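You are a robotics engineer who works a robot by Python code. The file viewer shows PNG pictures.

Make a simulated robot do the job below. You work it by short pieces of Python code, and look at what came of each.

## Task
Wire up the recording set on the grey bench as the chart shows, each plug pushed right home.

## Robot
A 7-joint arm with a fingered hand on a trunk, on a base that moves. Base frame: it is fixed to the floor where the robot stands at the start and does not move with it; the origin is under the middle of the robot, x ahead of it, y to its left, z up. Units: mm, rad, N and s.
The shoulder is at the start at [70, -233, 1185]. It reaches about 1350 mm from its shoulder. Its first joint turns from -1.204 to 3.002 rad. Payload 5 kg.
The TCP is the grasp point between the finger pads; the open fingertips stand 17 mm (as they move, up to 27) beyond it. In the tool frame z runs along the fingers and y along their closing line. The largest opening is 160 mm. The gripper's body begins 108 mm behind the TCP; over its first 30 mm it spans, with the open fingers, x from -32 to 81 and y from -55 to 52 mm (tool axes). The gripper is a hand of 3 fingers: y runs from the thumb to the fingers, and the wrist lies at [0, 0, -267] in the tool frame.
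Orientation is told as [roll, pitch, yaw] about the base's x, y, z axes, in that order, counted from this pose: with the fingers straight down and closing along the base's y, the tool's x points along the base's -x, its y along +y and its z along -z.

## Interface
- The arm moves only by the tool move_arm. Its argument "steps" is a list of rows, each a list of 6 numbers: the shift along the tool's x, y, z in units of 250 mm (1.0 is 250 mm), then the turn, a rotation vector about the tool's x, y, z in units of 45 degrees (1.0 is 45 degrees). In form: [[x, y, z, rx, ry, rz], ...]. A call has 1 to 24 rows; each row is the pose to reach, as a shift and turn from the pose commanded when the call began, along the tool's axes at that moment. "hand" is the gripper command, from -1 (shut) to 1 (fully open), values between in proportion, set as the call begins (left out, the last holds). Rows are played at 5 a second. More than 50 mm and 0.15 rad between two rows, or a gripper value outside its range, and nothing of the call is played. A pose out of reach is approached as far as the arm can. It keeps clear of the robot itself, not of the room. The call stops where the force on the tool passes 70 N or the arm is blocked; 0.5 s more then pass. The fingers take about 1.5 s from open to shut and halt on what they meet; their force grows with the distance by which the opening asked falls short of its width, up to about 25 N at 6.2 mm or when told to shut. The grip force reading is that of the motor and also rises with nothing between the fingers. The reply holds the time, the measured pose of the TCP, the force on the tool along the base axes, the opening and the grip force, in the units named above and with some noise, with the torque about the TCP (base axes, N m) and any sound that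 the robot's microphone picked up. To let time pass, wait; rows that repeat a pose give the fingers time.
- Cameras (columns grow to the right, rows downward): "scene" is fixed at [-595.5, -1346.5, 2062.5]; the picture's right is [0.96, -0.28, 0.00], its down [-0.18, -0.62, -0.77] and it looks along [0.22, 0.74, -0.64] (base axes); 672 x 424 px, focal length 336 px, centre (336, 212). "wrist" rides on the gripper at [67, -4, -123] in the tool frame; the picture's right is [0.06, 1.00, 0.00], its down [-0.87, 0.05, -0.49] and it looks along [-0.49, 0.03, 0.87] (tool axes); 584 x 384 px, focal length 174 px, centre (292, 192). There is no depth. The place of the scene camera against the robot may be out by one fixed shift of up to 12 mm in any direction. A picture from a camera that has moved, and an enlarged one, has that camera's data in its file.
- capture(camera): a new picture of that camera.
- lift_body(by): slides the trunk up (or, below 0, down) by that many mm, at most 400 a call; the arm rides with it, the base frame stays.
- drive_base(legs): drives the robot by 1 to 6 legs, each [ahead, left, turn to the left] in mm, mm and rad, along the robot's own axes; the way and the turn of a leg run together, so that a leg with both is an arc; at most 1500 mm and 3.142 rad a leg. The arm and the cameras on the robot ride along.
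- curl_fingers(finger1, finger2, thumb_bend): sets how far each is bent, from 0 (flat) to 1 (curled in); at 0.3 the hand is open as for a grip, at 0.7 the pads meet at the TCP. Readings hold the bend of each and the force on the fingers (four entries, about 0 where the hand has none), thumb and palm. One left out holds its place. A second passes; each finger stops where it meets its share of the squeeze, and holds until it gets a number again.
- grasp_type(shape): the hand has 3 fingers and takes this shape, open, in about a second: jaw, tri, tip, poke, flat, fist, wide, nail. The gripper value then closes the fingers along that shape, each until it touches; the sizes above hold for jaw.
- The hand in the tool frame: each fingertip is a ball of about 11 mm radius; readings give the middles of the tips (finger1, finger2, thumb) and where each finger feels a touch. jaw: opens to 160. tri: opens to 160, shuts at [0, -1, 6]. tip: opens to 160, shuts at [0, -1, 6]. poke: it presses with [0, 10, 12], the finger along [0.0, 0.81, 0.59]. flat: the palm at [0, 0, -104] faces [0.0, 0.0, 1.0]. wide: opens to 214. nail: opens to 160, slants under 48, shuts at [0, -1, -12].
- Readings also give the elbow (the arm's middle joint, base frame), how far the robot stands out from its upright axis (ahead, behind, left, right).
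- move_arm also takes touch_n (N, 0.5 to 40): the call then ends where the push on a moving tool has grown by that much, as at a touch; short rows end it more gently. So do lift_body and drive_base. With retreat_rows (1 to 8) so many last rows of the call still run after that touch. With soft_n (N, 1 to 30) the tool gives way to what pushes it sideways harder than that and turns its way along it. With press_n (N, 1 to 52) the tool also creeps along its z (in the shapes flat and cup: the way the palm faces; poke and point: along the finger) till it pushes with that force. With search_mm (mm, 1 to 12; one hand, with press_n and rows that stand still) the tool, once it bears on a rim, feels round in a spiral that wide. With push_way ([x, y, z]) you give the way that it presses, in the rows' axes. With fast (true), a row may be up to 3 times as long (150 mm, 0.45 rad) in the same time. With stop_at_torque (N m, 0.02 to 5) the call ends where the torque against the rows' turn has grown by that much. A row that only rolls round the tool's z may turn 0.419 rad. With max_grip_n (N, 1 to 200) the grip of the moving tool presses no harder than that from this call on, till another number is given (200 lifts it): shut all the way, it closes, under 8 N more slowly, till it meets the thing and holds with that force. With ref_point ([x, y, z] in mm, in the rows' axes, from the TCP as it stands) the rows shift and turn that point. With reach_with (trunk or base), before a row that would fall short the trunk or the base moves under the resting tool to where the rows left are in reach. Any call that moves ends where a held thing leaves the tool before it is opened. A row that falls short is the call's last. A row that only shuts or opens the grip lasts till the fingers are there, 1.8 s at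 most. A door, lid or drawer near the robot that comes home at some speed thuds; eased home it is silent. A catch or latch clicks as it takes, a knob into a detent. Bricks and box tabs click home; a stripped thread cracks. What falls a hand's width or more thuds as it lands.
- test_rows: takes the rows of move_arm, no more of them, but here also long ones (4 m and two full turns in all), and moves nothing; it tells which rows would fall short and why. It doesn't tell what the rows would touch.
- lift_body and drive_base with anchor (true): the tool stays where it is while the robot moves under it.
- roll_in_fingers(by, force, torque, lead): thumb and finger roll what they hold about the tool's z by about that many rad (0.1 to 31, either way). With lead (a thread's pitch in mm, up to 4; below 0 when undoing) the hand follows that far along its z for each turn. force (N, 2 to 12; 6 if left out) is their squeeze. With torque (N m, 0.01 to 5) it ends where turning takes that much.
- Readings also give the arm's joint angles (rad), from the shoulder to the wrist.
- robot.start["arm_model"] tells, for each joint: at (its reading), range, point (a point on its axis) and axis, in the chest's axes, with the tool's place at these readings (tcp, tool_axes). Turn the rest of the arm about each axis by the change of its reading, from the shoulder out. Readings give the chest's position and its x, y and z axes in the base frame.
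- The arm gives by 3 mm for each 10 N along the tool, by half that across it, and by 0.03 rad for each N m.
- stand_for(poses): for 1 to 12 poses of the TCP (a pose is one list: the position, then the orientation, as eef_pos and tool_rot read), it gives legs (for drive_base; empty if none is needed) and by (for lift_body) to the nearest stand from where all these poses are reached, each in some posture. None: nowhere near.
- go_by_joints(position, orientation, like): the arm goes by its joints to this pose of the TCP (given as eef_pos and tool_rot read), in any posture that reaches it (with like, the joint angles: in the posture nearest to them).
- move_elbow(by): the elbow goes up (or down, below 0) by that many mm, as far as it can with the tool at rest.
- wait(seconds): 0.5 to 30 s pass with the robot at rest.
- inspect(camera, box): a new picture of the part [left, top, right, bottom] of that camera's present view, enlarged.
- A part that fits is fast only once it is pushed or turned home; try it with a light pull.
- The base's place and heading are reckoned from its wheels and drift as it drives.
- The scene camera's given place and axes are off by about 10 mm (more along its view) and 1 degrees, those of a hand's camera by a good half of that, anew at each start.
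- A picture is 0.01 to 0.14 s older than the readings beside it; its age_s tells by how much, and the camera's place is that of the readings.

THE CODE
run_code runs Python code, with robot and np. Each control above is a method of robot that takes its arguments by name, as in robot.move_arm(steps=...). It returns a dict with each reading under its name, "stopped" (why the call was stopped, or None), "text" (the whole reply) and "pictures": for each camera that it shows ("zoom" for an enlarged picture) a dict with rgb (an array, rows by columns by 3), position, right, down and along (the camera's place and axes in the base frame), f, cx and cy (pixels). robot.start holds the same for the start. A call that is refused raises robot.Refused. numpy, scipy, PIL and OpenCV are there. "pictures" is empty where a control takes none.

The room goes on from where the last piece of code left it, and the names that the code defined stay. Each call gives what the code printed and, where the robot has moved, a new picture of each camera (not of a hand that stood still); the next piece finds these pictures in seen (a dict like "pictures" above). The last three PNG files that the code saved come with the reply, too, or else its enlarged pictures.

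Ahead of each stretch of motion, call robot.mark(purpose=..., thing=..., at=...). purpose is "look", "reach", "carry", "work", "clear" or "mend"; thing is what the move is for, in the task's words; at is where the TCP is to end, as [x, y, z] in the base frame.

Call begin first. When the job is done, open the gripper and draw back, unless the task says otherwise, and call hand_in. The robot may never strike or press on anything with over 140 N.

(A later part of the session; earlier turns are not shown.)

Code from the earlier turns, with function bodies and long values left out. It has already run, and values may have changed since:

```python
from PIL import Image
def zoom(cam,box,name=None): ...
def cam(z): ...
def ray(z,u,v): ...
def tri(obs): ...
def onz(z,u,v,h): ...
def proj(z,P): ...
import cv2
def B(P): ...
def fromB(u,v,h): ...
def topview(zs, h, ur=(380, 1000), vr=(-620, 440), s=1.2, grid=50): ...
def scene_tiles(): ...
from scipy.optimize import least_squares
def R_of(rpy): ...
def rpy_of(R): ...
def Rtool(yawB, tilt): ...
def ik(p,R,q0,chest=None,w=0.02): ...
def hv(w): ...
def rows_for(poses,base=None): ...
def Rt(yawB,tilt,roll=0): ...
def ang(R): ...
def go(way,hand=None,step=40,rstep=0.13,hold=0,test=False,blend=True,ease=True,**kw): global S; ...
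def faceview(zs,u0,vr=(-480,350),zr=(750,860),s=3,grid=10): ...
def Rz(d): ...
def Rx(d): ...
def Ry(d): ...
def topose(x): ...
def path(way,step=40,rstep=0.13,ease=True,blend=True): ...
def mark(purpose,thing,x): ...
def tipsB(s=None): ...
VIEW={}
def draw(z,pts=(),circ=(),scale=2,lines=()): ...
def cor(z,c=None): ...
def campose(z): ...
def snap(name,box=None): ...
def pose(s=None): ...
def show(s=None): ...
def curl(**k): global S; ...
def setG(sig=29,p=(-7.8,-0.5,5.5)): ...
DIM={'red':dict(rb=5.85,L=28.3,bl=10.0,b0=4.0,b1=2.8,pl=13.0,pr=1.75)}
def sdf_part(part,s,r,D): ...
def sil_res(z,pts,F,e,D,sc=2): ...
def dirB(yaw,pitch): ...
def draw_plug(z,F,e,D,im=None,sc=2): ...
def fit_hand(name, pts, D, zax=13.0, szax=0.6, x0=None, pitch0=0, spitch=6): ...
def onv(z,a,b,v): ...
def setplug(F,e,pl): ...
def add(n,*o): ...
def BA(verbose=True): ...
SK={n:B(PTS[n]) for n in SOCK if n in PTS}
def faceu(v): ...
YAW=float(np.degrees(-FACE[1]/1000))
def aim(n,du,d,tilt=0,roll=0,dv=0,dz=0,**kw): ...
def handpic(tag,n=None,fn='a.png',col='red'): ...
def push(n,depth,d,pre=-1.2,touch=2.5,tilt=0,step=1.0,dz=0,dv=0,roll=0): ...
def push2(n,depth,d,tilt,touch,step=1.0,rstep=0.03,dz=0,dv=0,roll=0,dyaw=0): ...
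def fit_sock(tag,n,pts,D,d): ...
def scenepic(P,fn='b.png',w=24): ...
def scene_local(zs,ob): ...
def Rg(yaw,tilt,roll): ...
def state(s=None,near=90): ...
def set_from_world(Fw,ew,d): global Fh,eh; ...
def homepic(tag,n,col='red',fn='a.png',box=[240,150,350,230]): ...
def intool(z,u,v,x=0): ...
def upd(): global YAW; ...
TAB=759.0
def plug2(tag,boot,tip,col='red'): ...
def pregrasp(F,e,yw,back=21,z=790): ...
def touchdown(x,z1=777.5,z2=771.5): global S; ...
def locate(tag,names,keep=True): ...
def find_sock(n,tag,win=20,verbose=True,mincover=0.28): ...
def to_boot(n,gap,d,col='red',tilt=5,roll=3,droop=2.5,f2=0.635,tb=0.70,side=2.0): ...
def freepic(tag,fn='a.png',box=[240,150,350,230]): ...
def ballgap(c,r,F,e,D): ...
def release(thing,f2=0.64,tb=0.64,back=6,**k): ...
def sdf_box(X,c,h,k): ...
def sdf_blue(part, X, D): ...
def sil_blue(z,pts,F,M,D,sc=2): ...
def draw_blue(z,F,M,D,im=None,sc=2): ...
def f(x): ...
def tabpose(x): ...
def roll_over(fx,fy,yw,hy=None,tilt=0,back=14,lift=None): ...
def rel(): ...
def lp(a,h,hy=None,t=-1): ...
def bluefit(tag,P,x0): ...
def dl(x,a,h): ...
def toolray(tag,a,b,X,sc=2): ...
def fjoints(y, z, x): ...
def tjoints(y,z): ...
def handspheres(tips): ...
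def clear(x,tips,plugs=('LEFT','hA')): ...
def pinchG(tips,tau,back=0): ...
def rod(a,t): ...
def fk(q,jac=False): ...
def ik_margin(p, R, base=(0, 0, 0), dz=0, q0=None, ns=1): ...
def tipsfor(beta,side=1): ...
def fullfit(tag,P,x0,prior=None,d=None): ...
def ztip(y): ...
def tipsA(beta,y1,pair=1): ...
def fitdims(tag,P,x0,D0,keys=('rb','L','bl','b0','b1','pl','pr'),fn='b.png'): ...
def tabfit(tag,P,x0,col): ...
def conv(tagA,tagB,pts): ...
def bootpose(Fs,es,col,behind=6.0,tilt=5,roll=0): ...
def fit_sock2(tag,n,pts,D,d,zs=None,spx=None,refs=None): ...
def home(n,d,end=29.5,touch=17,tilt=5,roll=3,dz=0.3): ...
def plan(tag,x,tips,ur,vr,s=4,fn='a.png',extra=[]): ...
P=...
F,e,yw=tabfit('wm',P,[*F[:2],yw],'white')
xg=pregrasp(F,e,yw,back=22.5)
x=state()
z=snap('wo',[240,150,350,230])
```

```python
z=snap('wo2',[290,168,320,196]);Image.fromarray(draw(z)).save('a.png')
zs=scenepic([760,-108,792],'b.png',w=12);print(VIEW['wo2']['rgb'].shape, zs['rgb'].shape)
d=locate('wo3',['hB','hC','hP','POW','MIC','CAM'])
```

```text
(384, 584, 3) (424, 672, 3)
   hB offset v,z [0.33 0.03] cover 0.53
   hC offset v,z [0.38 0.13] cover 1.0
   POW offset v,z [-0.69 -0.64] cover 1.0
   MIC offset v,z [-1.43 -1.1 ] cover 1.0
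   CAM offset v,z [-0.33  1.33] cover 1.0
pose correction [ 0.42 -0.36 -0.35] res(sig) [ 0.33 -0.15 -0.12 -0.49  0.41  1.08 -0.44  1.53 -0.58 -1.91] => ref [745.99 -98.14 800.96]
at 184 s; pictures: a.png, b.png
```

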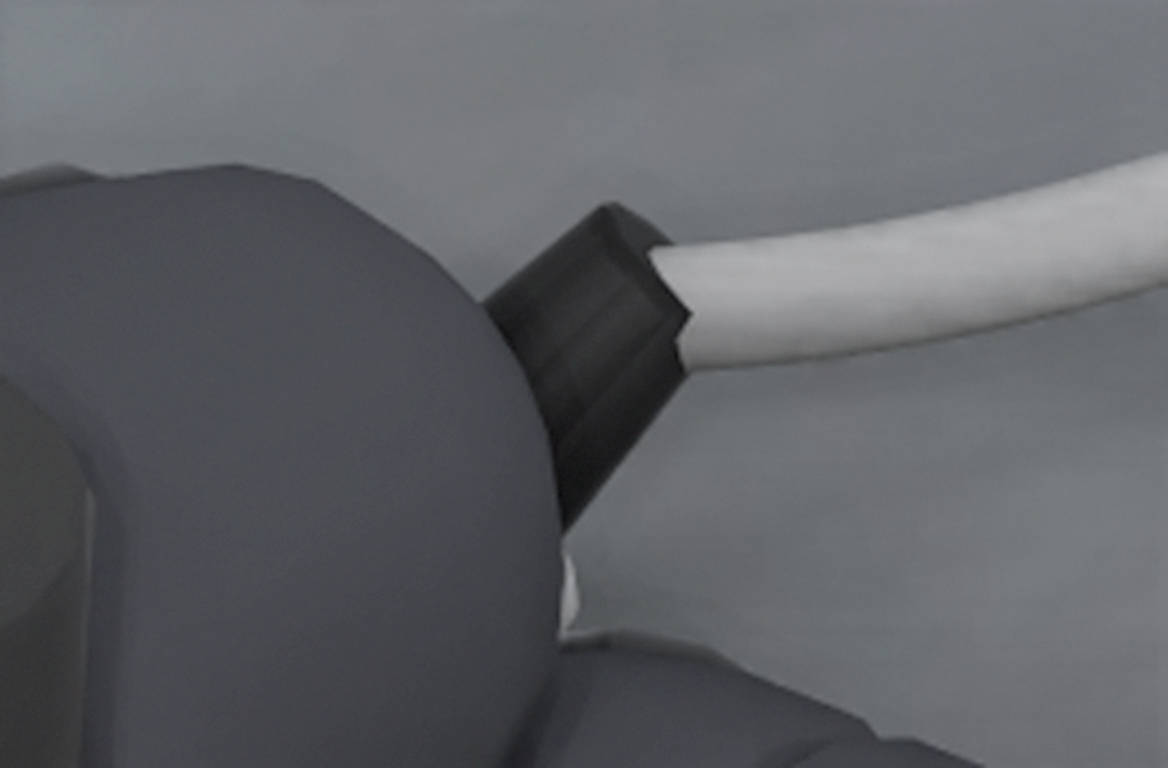

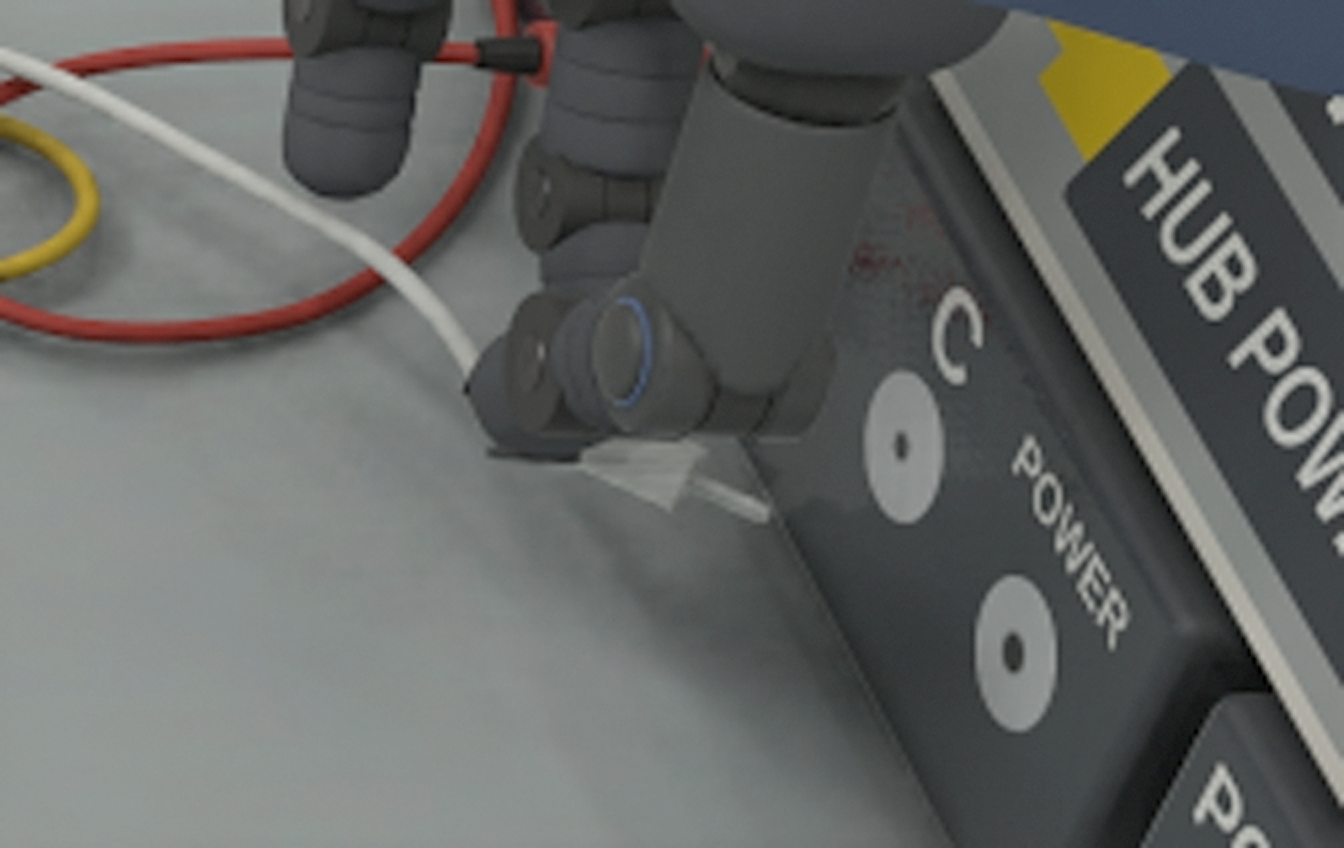

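```python
def fit_hand2(tag,pts,D,d,zs,spts,refs,zax=15.5,szax=1.0,spitch=5,x0=None):
    z=cor(VIEW[tag]);p,R=z['pose']
    off=np.mean([np.array(q)/2-proj(zs,fromB(*SK[m])) for m,q in refs.items()],0);print('scene offset spread',[ (np.array(q)/2-proj(zs,fromB(*SK[m]))-off).round(1) for m,q in refs.items()])
    zs2=dict(zs,cx=zs['cx']+off[0],cy=zs['cy']+off[1],position=np.array(zs['position']))
    def un(x):
        return x[:3],np.array([-np.cos(np.radians(x[3]))*np.cos(np.radians(x[4])),-np.sin(np.radians(x[3]))*np.cos(np.radians(x[4])),-np.sin(np.radians(x[4]))])
    def f(x):
        F,e=un(x);return np.r_[sil_res(z,pts,p+R@F,R@e,D)/0.12,sil_res(zs2,spts,p+R@F+fromB(*d),R@e,D)/0.4,((F-20*e)[2]-zax)/szax,x[4]/spitch]
    s=least_squares(f,x0 if x0 is not None else [-25,-13,16,36,0],jac='3-point',diff_step=1e-3)
    F,e=un(s.x);C=np.linalg.inv(s.jac.T@s.jac);print('front',F,'skew,pitch',s.x[3:],'sd',np.sqrt(np.diag(C)),'tip',F+e*D['pl'],'res',s.fun.round(1))
    return F,e,draw_plug(z,p+R@F,R@e,D),draw_plug(zs2,p+R@F+fromB(*d),R@e,D)
P={'boot':[(485,303),(545,252),(603,205),(645,222),(686,374),(625,452),(566,530)],'body':[(580,600),(570,562)]}
SP={'pin':[(771,518),(750,497),(745,517),(715,482),(705,498)],'body':[(704,452),(671,511),(625,491),(590,475),(690,441)]}
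Fh,eh,im,im2=fit_hand2('wo2',P,DIM['white'],d,zs,SP,{'hC':(902,446),'hP':(1014,653)})
Image.fromarray(im).save('a.png');Image.fromarray(im2).save('b.png')
CAL,PTS,FACE,DV=BA(verbose=False);SK0={k:v.copy() for k,v in SK.items()};upd();print(CAL,{k:(SK[k]-SK0[k]).round(2) for k in SK},YAW)
```

```text
scene offset spread [array([1.1, 0.2]), array([-1.1, -0.2])]
front [-26.47 -13.08  14.6 ] skew,pitch [37.08  1.69] sd [0.39 0.25 0.37 0.58 0.83] tip [-36.92 -20.97  14.22] res [ 0.   0.6  0.7 -0.1  1.1  0.3 -0.1  0.5 -0.5  0.5 -0.3  0.1 -0.4 -0.5
 -0.6  0.1  0.2 -0.   0.9 -0.3  0.3]
[-2.05  0.06  0.07  1.06 -9.43  4.9 ] {'LEFT': array([ 0.54, -0.32,  0.28]), 'CAM': array([ 0.31, -0.1 ,  0.37]), 'hCAM': array([-0.15, -0.29,  0.33]), 'hA': array([-0.29, -0.31,  0.3 ]), 'hB': array([-0.52, -0.34,  0.19]), 'hC': array([-0.54, -0.35,  0.33]), 'hP': array([-0.67, -0.38,  0.33]), 'POW': array([-0.97, -0.86,  0.28]), 'MIC': array([-1.29, -1.18,  0.24]), 'RIGHT': array([-1.5,  0. ,  0.3])} 0.29892431436562344
at 184 s; pictures: a.png, b.png
```

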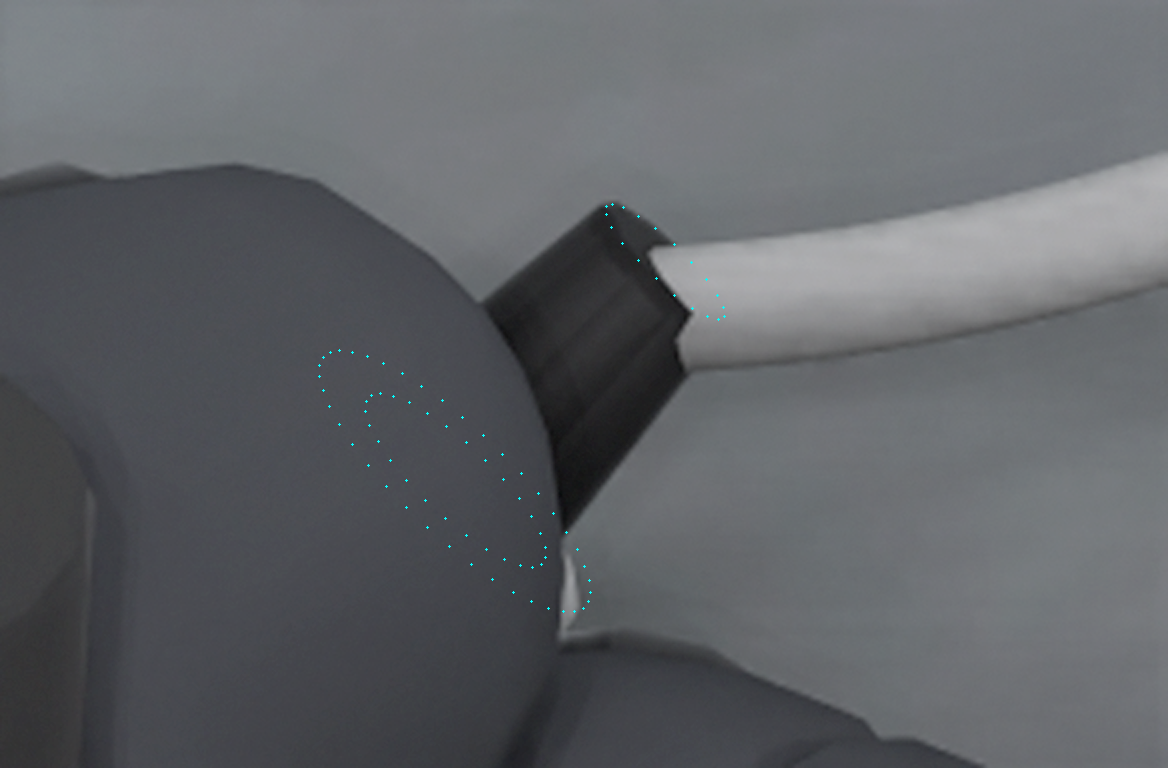

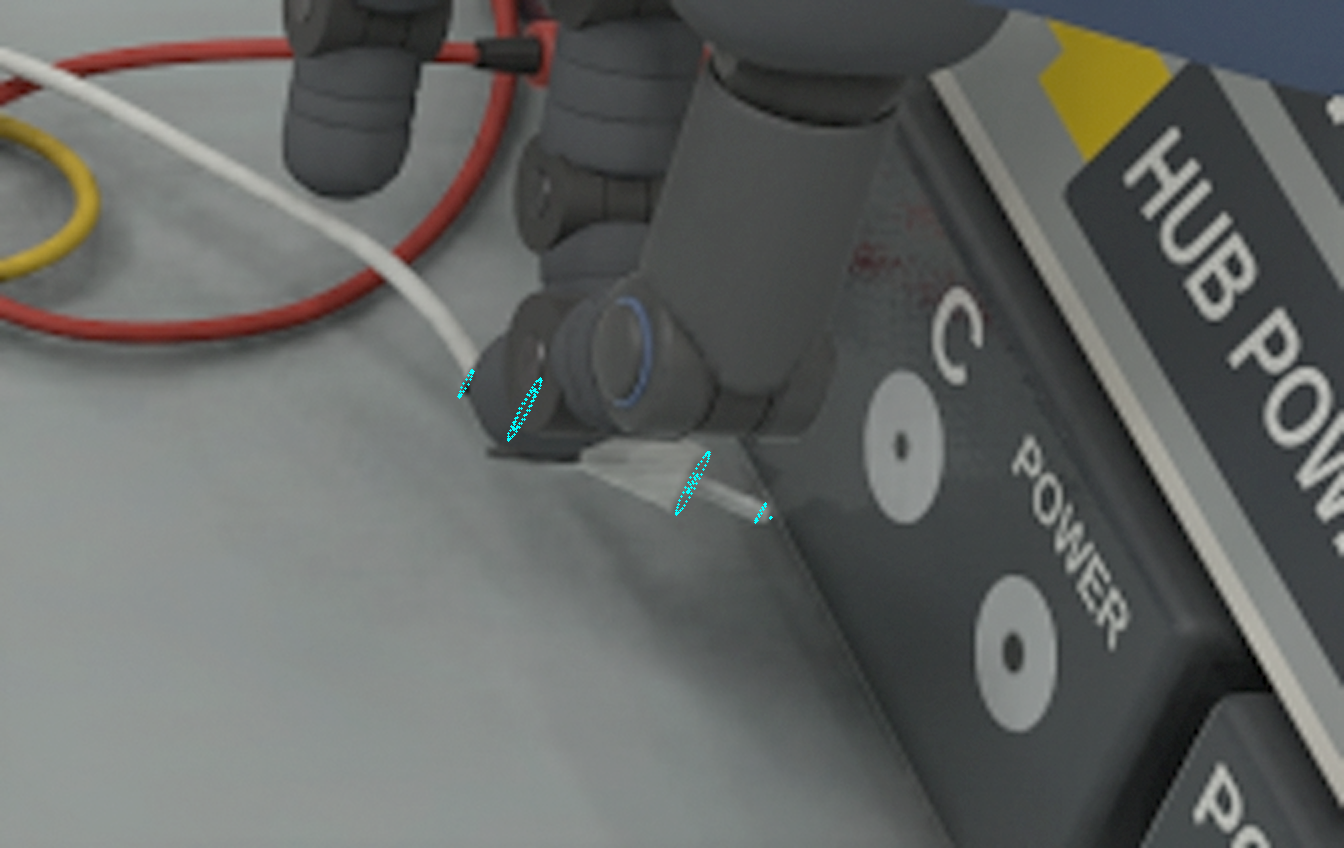

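```python
d=locate('wo4',['hB','hC','POW','MIC'],keep=False)
Fh,eh,im,im2=fit_hand2('wo2',P,DIM['white'],d,zs,SP,{'hC':(902,446),'hP':(1014,653)})
setplug(Fh,eh,DIM['white']['pl']);x=state();print(x)
k=SK['hC']
go([[x[0]+4,k[1]-3,798,-15,0,0],[k[0]-9,k[1],k[2],YAW,0,0],[k[0]-4.5,k[1],k[2],YAW,0,0]],step=8,rstep=0.12,hold=2)
d=locate('wp',['hB','hP','POW'])
handpic('wpp','hC',fn='a.png',col='white')
```

```text
hB offset v,z [0.46 0.37] cover 0.53
   hC offset v,z [0.57 0.42] cover 1.0
   POW offset v,z [0.23 0.11] cover 1.0
   MIC offset v,z [ 0.1  -0.01] cover 1.0
pose correction [ 0.03 -0.46 -0.29] res(sig) [-0.03 -0.18 -0.36 -0.38  0.23  0.28 -0.02  0.39] => ref [745.6  -98.23 801.02]
scene offset spread [array([1. , 0.3]), array([-1. , -0.3])]
front [-26.34 -13.07  14.55] skew,pitch [36.96  1.73] sd [0.42 0.41 0.5  1.28 1.92] tip [-36.8  -20.94  14.16] res [ 0.1  0.7  0.7  0.   1.2  0.3 -0.2  0.5 -0.6  0.8 -0.3  0.1 -0.4 -0.5
 -0.4  0.1  0.1 -0.1  1.  -0.3  0.3]
G tip [-36.8  -20.94  14.16] skew 36.95736194286484 pitch 1.72882579222126
[ 773.64 -119.79  792.5   -40.12    1.6     1.64]
t 186.5 | state [ 790.25 -111.56  801.      0.23   -0.1    -0.27] | F [-0.22  0.03  0.  ] T [ 0.03 -0.01  0.  ] | ff [0.0, 11.1, 0.1, 0.1, 11.3, 0.0] tips [[15.0, 61.1, 6.6], [-15.0, 10.4, 4.2], [0.6, -4.9, 1.4]] bend [0.45, 0.71, 0.73]
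   > mean force: [-0.03, -0.09, 0.07]
   > touch: [-, [-9.1, 5.4, 14.9], [-4.8, -2.1, 10.6]]
   hB offset v,z [ 0.8  -0.94] cover 1.0
   hP offset v,z [ 0.04 -0.84] cover 0.67
   POW offset v,z [-0.5  -0.93] cover 1.0
pose correction [ 0.55 -0.08  0.03] res(sig) [-0.25  0.    0.09  0.04 -0.03  0.14] => ref [ 790.8  -111.64  801.03]
at 187 s; pictures: scene, wrist, a.png
```

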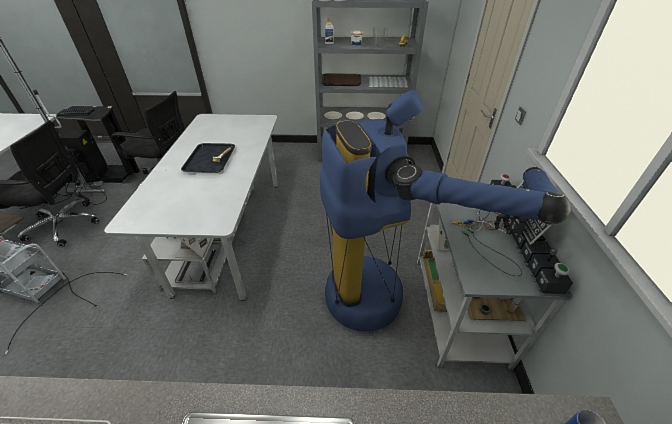

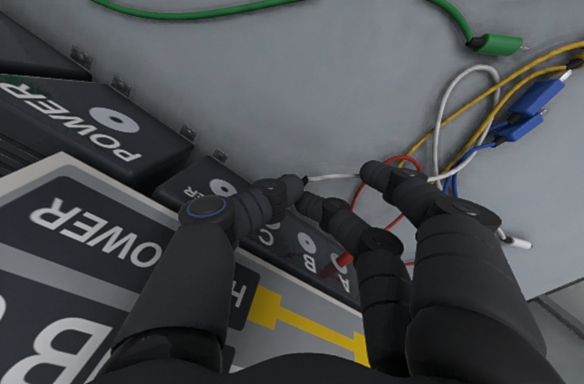

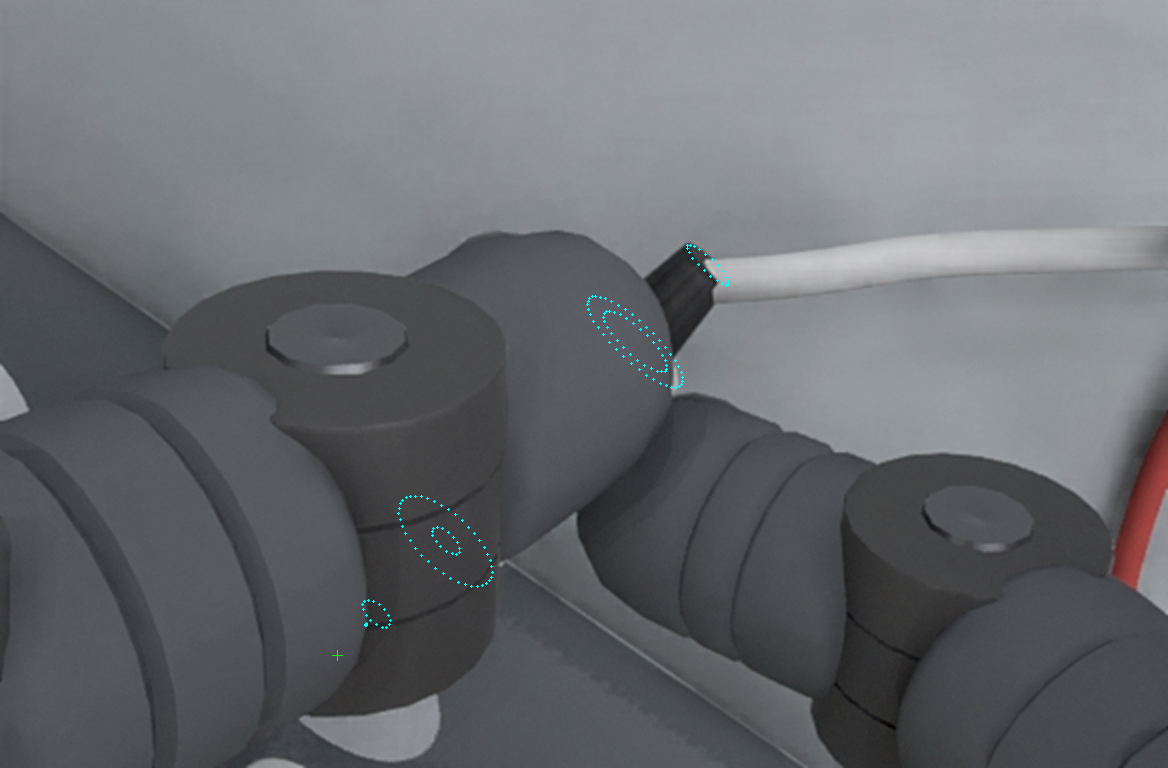

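```python
mark('work','white plug into hub C',[SK['hC'][0]+5,SK['hC'][1],801,0,0,0])
push('hC',6.5,d,pre=-1.5,touch=3,step=1.0,dz=0.1)
d=locate('wq',['hB','hP','POW'])
handpic('wqp','hC',fn='a.png',col='white')
```

```text
t 189.9 | state [ 800.44 -111.71  801.08    0.69   -0.16    0.16] | F [ 0.95 -0.63 -1.5 ] T [-0.01  0.02 -0.01] | ff [0.1, 11.0, 0.0, 0.0, 12.6, 0.0] tips [[15.0, 61.1, 6.6], [-15.0, 10.4, 4.2], [0.6, -4.9, 1.4]] bend [0.45, 0.71, 0.73]
   > touch: [-, [-8.7, 6.5, 13.9], [-4.8, -3.8, 12.2]]
   > stopped in row 12: the force on the tool changed by as much as was asked; the commanded pose now lies on the row's line, as far along as the tool got
   hB offset v,z [-0.45  0.09] cover 1.0
   hP offset v,z [-0.37  0.44] cover 0.97
   POW offset v,z [-0.21  0.49] cover 1.0
pose correction [-0.12  0.39 -0.13] res(sig) [-0.11  0.41  0.03 -0.2   0.25 -0.13] => ref [ 800.32 -111.33  800.95]
at 190 s; pictures: scene, wrist, a.png
```

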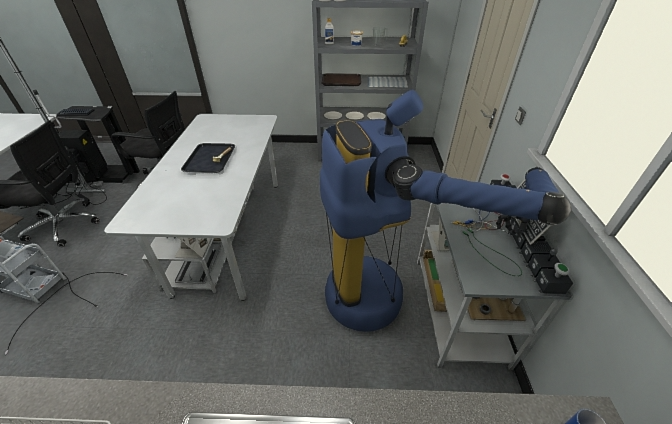

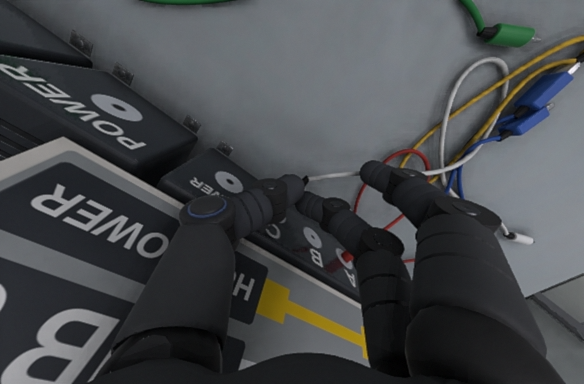

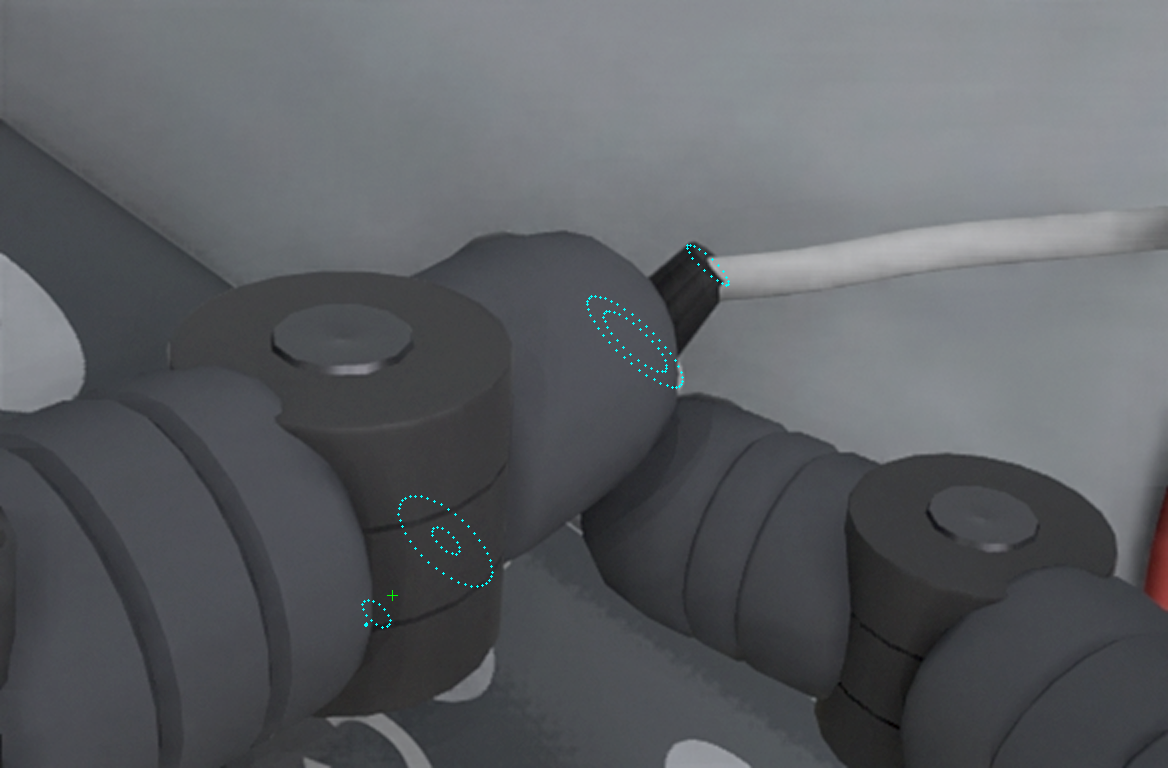

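```python
x=state();k=SK['hC']-d
go([[k[0]+8.5,k[1],k[2]+0.1,YAW,0,0]],step=1.3,ease=False,touch_n=5.5)
d=locate('wr',['hB','hP','POW'])
handpic('wrp','hC',fn='a.png',col='white')
```

```text
t 190.7 | state [ 802.9  -111.88  801.99    0.12   -0.06    0.22] | F [-3.54 -0.75 -0.2 ] T [0.02 0.08 0.  ] | ff [0.0, 10.5, 0.0, 0.0, 12.3, 0.0] tips [[15.0, 61.1, 6.6], [-15.0, 10.4, 4.2], [0.6, -4.9, 1.4]] bend [0.45, 0.71, 0.73]
   > touch: [-, [-9.1, 7.0, 14.2], [-5.2, -3.3, 12.7]]
   hB offset v,z [-0.88  0.33] cover 1.0
   hP offset v,z [-0.85  0.35] cover 1.0
   POW offset v,z [-1.12  0.1 ] cover 1.0
pose correction [ 0.07  0.88 -0.38] res(sig) [ 0.16 -0.02  0.01 -0.19  0.13  0.41] => ref [ 802.96 -111.    801.61]
at 191 s; pictures: scene, wrist, a.png
```

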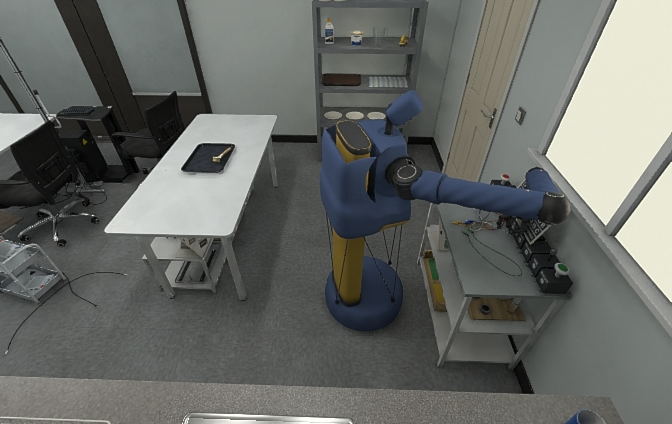

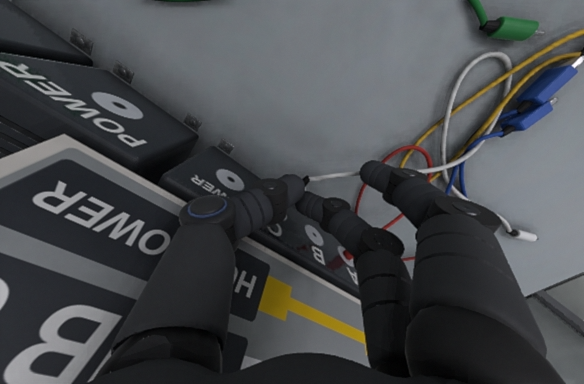

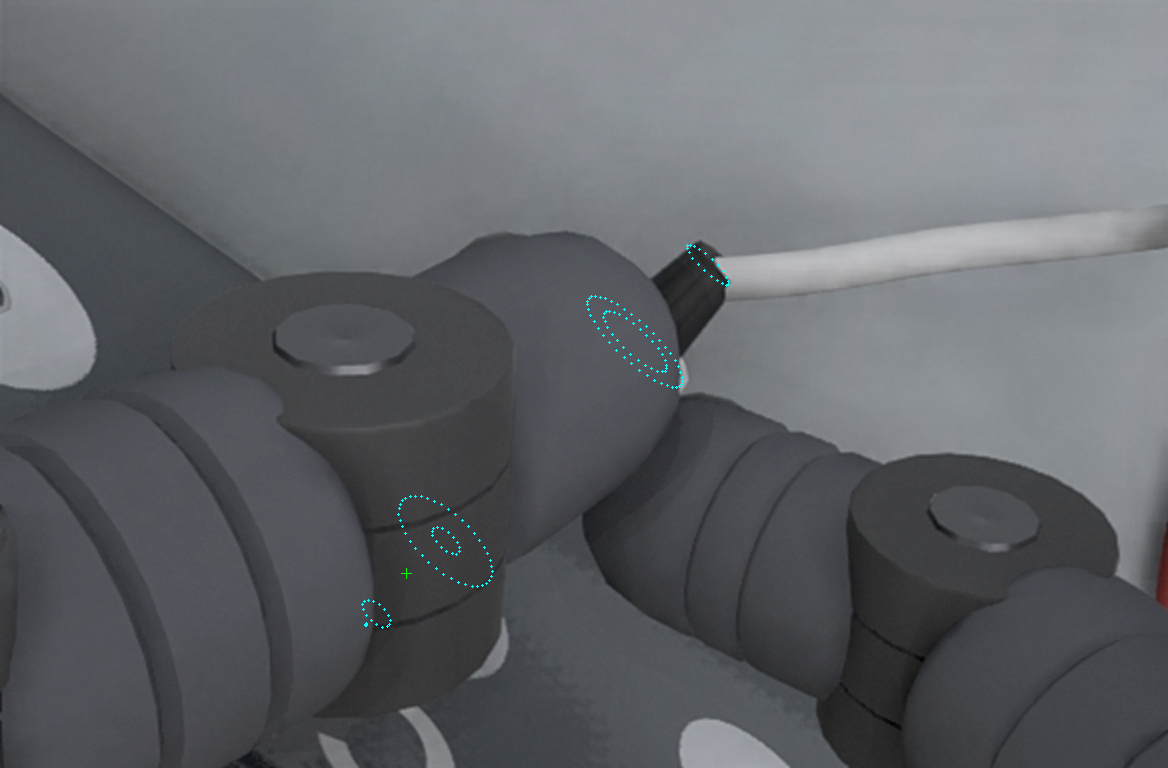

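```python
def letgo_to_tail(n,col,gap,d,droop=2.0,tb=0.685,f2=0.635):
    curl(finger2=f2,thumb_bend=tb)
    setG(33,(-7.5,-1.0,5.0));x=state();k=SK[n]-d
    u=k[0]-gap-DIM[col]['L']-6.5
    go([[x[0]-1.5,x[1]-4,x[2]+1,x[3]-1,x[4]+1,x[5]],[u-1,k[1]-4.5,x[2]-1,YAW+1,4,1],[u-1,k[1]-4,k[2]-droop,YAW,5,1]],step=5,hold=1)
letgo_to_tail('hC','white',6.6,d)
d=locate('ws',['hB','hP','POW'])
z=snap('wsp',[240,150,350,230]);Image.fromarray(draw(z)).save('a.png')
zs=scenepic([770,-111,800],'b.png',w=14)
```

```text
t 192.0 | state [ 804.52 -113.13  802.52   -0.13    0.52    0.13] | F [-0.86 -0.6   0.5 ] T [ 0.   -0.01 -0.05] | ff [0.1, 0.0, 0.0, 0.0, 1.1, 0.1] tips [[15.0, 61.1, 6.6], [-14.6, 23.4, 3.9], [0.0, -11.8, 3.6]] bend [0.45, 0.64, 0.7]
   > mean force: [-5.7, 2.73, 1.88]
   > touch: [-, -, [-9.2, -41.8, -24.7]]
t 193.8 | state [ 752.75 -115.46  799.03    0.53    4.53    0.81] | F [ 0.95 -0.    0.7 ] T [-0.01 -0.01 -0.05] | ff [0.1, 0.0, 0.0, 0.0, 0.0, 0.0] tips [[15.0, 61.1, 6.6], [-14.7, 24.0, 6.7], [0.0, -15.1, 5.5]] bend [0.45, 0.63, 0.68]
   hB offset v,z [-0.2  -0.04] cover 1.0
   hP offset v,z [0.12 0.02] cover 0.28
   POW offset v,z [ 0.11 -0.2 ] cover 1.0
pose correction [-0.14 -0.02  0.27] res(sig) [ 0.2  -0.08 -0.17  0.1 ] => ref [ 752.61 -115.47  799.3 ]
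at 195 s; pictures: scene, wrist, a.png, b.png
```

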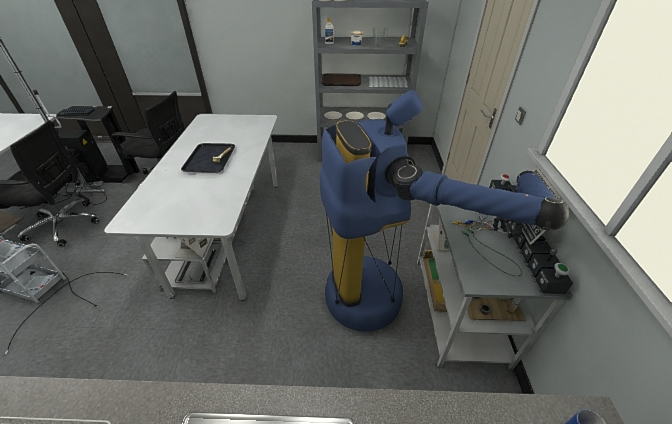

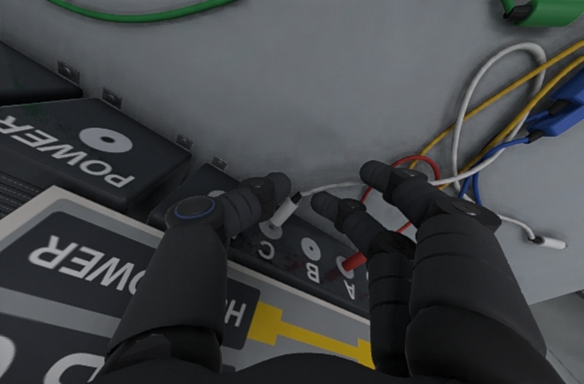

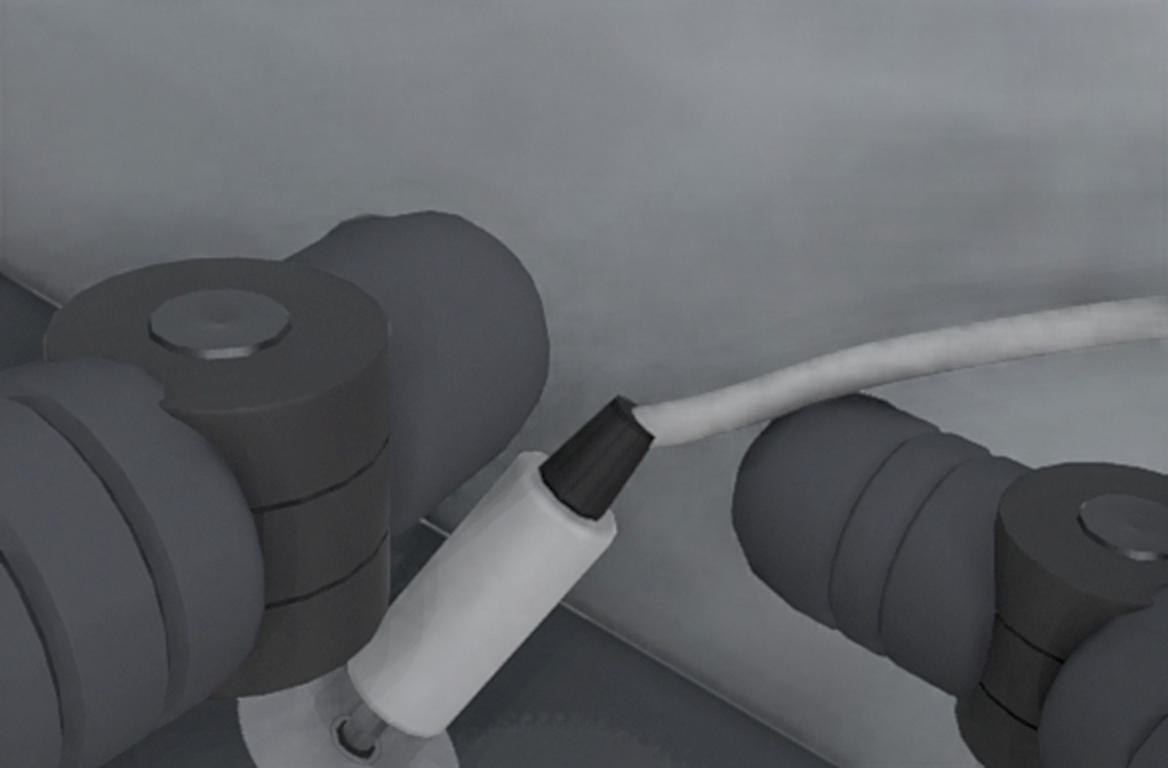

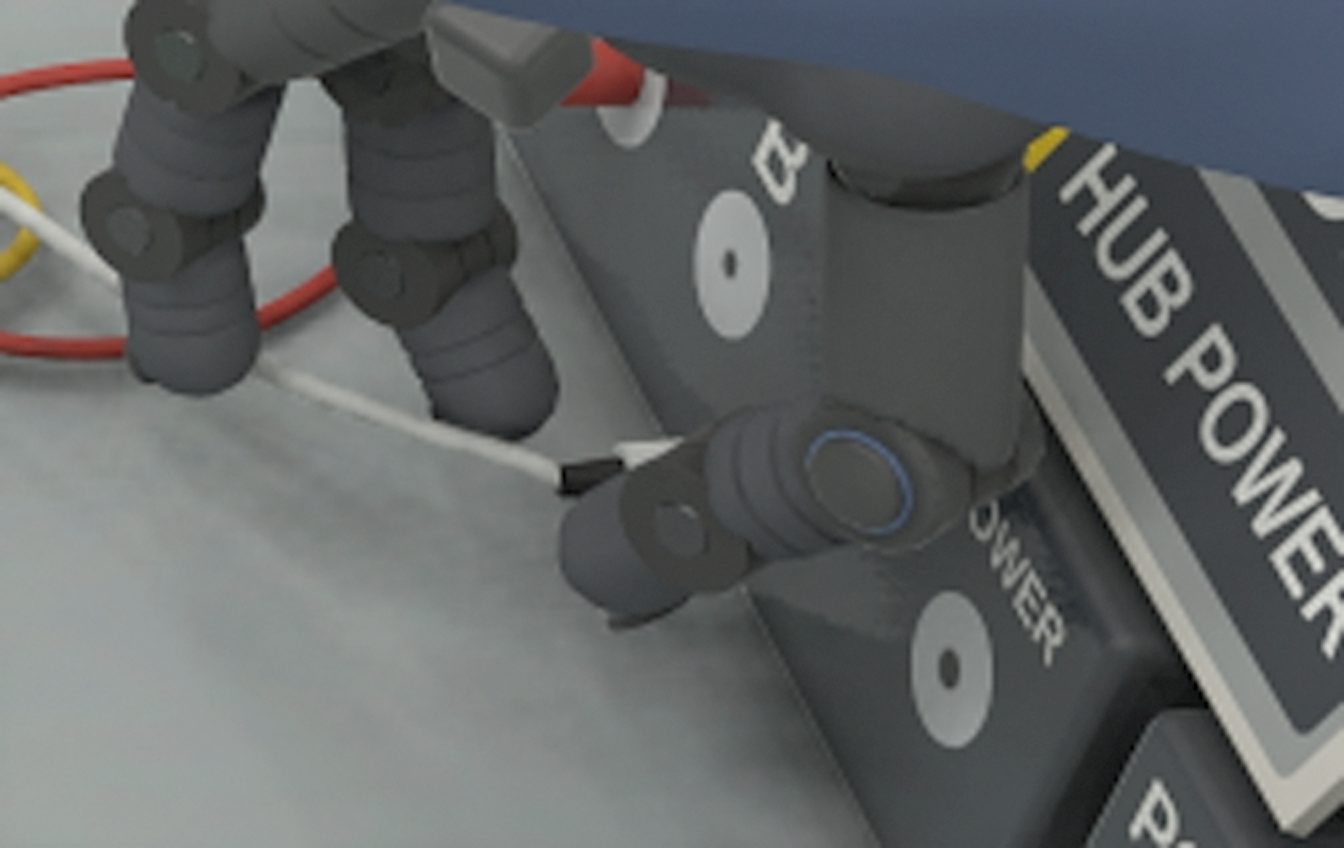

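```python
P={'body':[(520,455),(450,535),(378,628),(615,530),(530,630),(440,735),(385,722),(348,668)],'boot':[(555,452),(620,396),(654,438),(612,505)]}
Fs,es,im=fit_sock2('wsp','hC',P,DIM['white'],d,zs,(561,480),{'hB':(730,264),'hP':(949,668)});Image.fromarray(im).save('b.png')
xq=bootpose(Fs,es,'white',behind=5.5,roll=1);print(np.array(xq),state()[:3]+d)
xq[:3]=np.array(xq[:3])-d
go([xq],step=3,ease=False,hold=1)
curl(finger2=0.73,thumb_bend=0.725)
Image.fromarray(draw(snap('wt',[240,150,350,230]))).save('a.png')
```

```text
gap,yaw,pitch [ 6.74 -1.73  8.46] res [ 0.5  0.5 -3.3  0.7 -0.2  2.4 -1.1 -0.8 -0.6  1.  -0.7  0.5  0.8 -3.7
 -0.3]
[ 755.46 -110.48  795.27    0.3     5.      1.  ] [ 752.61 -115.47  799.3 ]
t 199.7 | state [ 755.35 -109.79  795.9     0.52    4.88    0.86] | F [ 0.63 -0.32 -0.3 ] T [-0.01  0.01  0.03] | ff [0.0, 0.1, 0.0, 0.0, 0.3, 0.0] tips [[15.0, 61.1, 6.6], [-14.7, 24.0, 6.7], [0.0, -15.1, 5.5]] bend [0.45, 0.63, 0.68]
t 201.1 | state [ 754.02 -109.35  795.73    0.7     4.77    0.81] | F [-2.5   0.54  0.8 ] T [-0.03 -0.02  0.05] | ff [0.0, 6.3, 0.0, 0.1, 4.2, 0.1] tips [[15.0, 61.1, 6.6], [-14.9, 7.5, 3.5], [0.0, -8.6, 2.7]] bend [0.45, 0.71, 0.71]
   > mean force: [-0.84, -0.02, -0.16]
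   > touch: [-, [-14.0, 0.8, 1.8], [-7.0, -2.8, 0.4]]
at 201 s; pictures: scene, wrist, b.png, a.png
```

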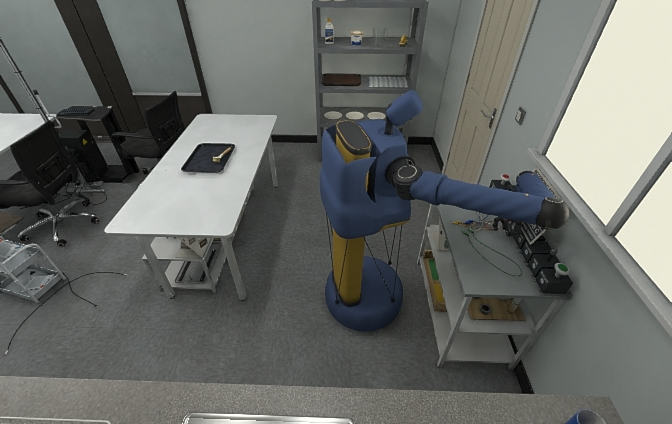

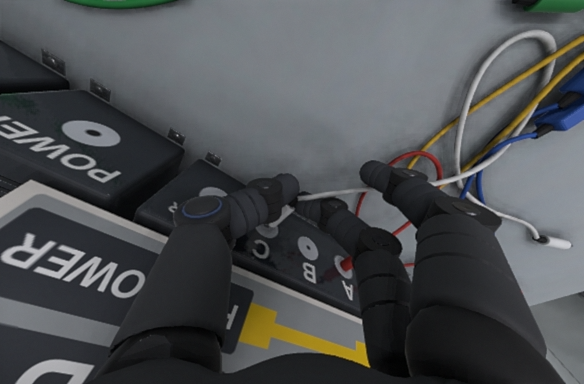

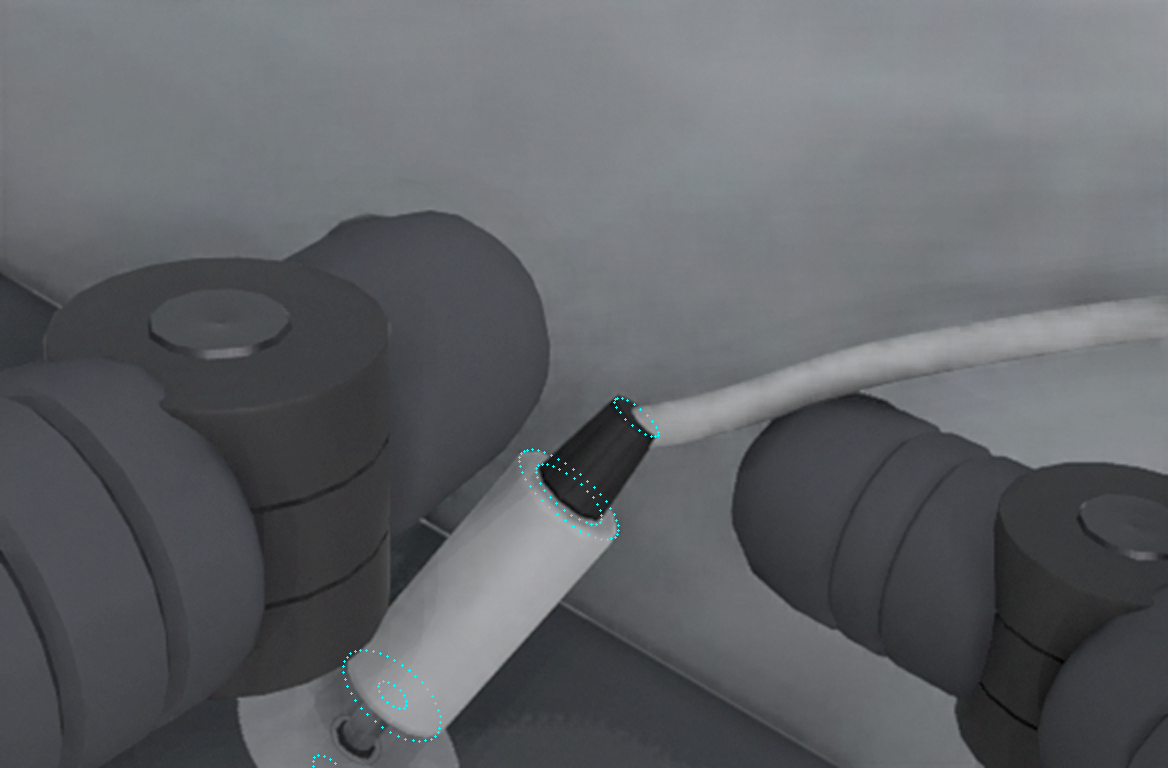

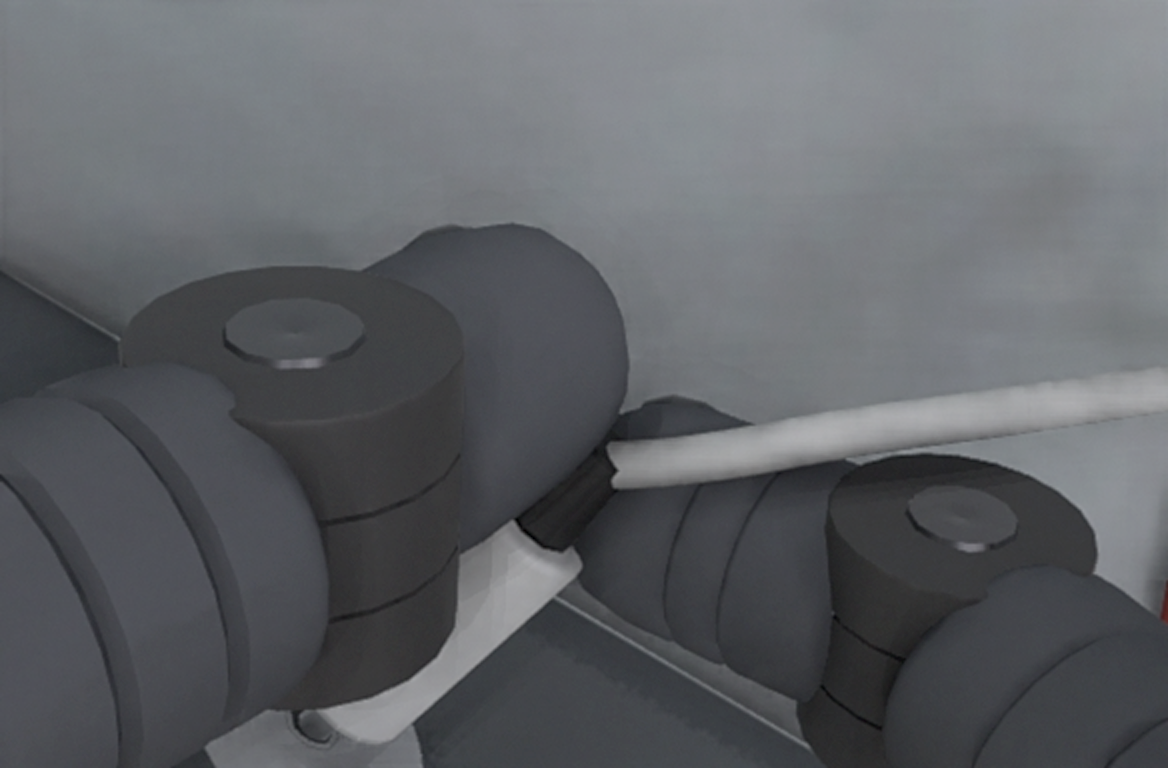

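```python
d=locate('wu',['hB','hP','POW'],keep=False)
P={'body':[(582,567),(490,645),(388,740),(345,733),(320,715),(508,520)],'boot':[(612,492),(575,541),(603,446)]}
Fs,es,im=fit_sock2('wt','hC',P,DIM['white'],d);Image.fromarray(im).save('a.png')
zs=scenepic([770,-111,800],'b.png',w=14)
print(np.array(bootpose(Fs,es,'white',behind=5.5)),tipsB()+d)
```

```text
hB offset v,z [ 1.05 -1.25] cover 1.0
   hP offset v,z [ 0.16 -1.03] cover 0.44
   POW offset v,z [-0.51 -0.83] cover 1.0
pose correction [ 0.81 -0.14  0.12] res(sig) [-0.46  0.44 -0.17  0.03  0.3  -0.21] => ref [ 754.84 -109.5   795.85]
gap,yaw,pitch [ 10.21   1.43 -14.11] res [  4.2  -5.1   2.8   0.1   0.5 -15.3  -0.7  -2.4   8.5  -1.4]
[ 752.88 -112.76  812.01    0.3     5.      0.  ] [[ 701.98  -70.24  790.44]
 [ 756.15  -98.35  797.63]
 [ 752.63 -120.01  797.81]]
at 201 s; pictures: a.png, b.png
```

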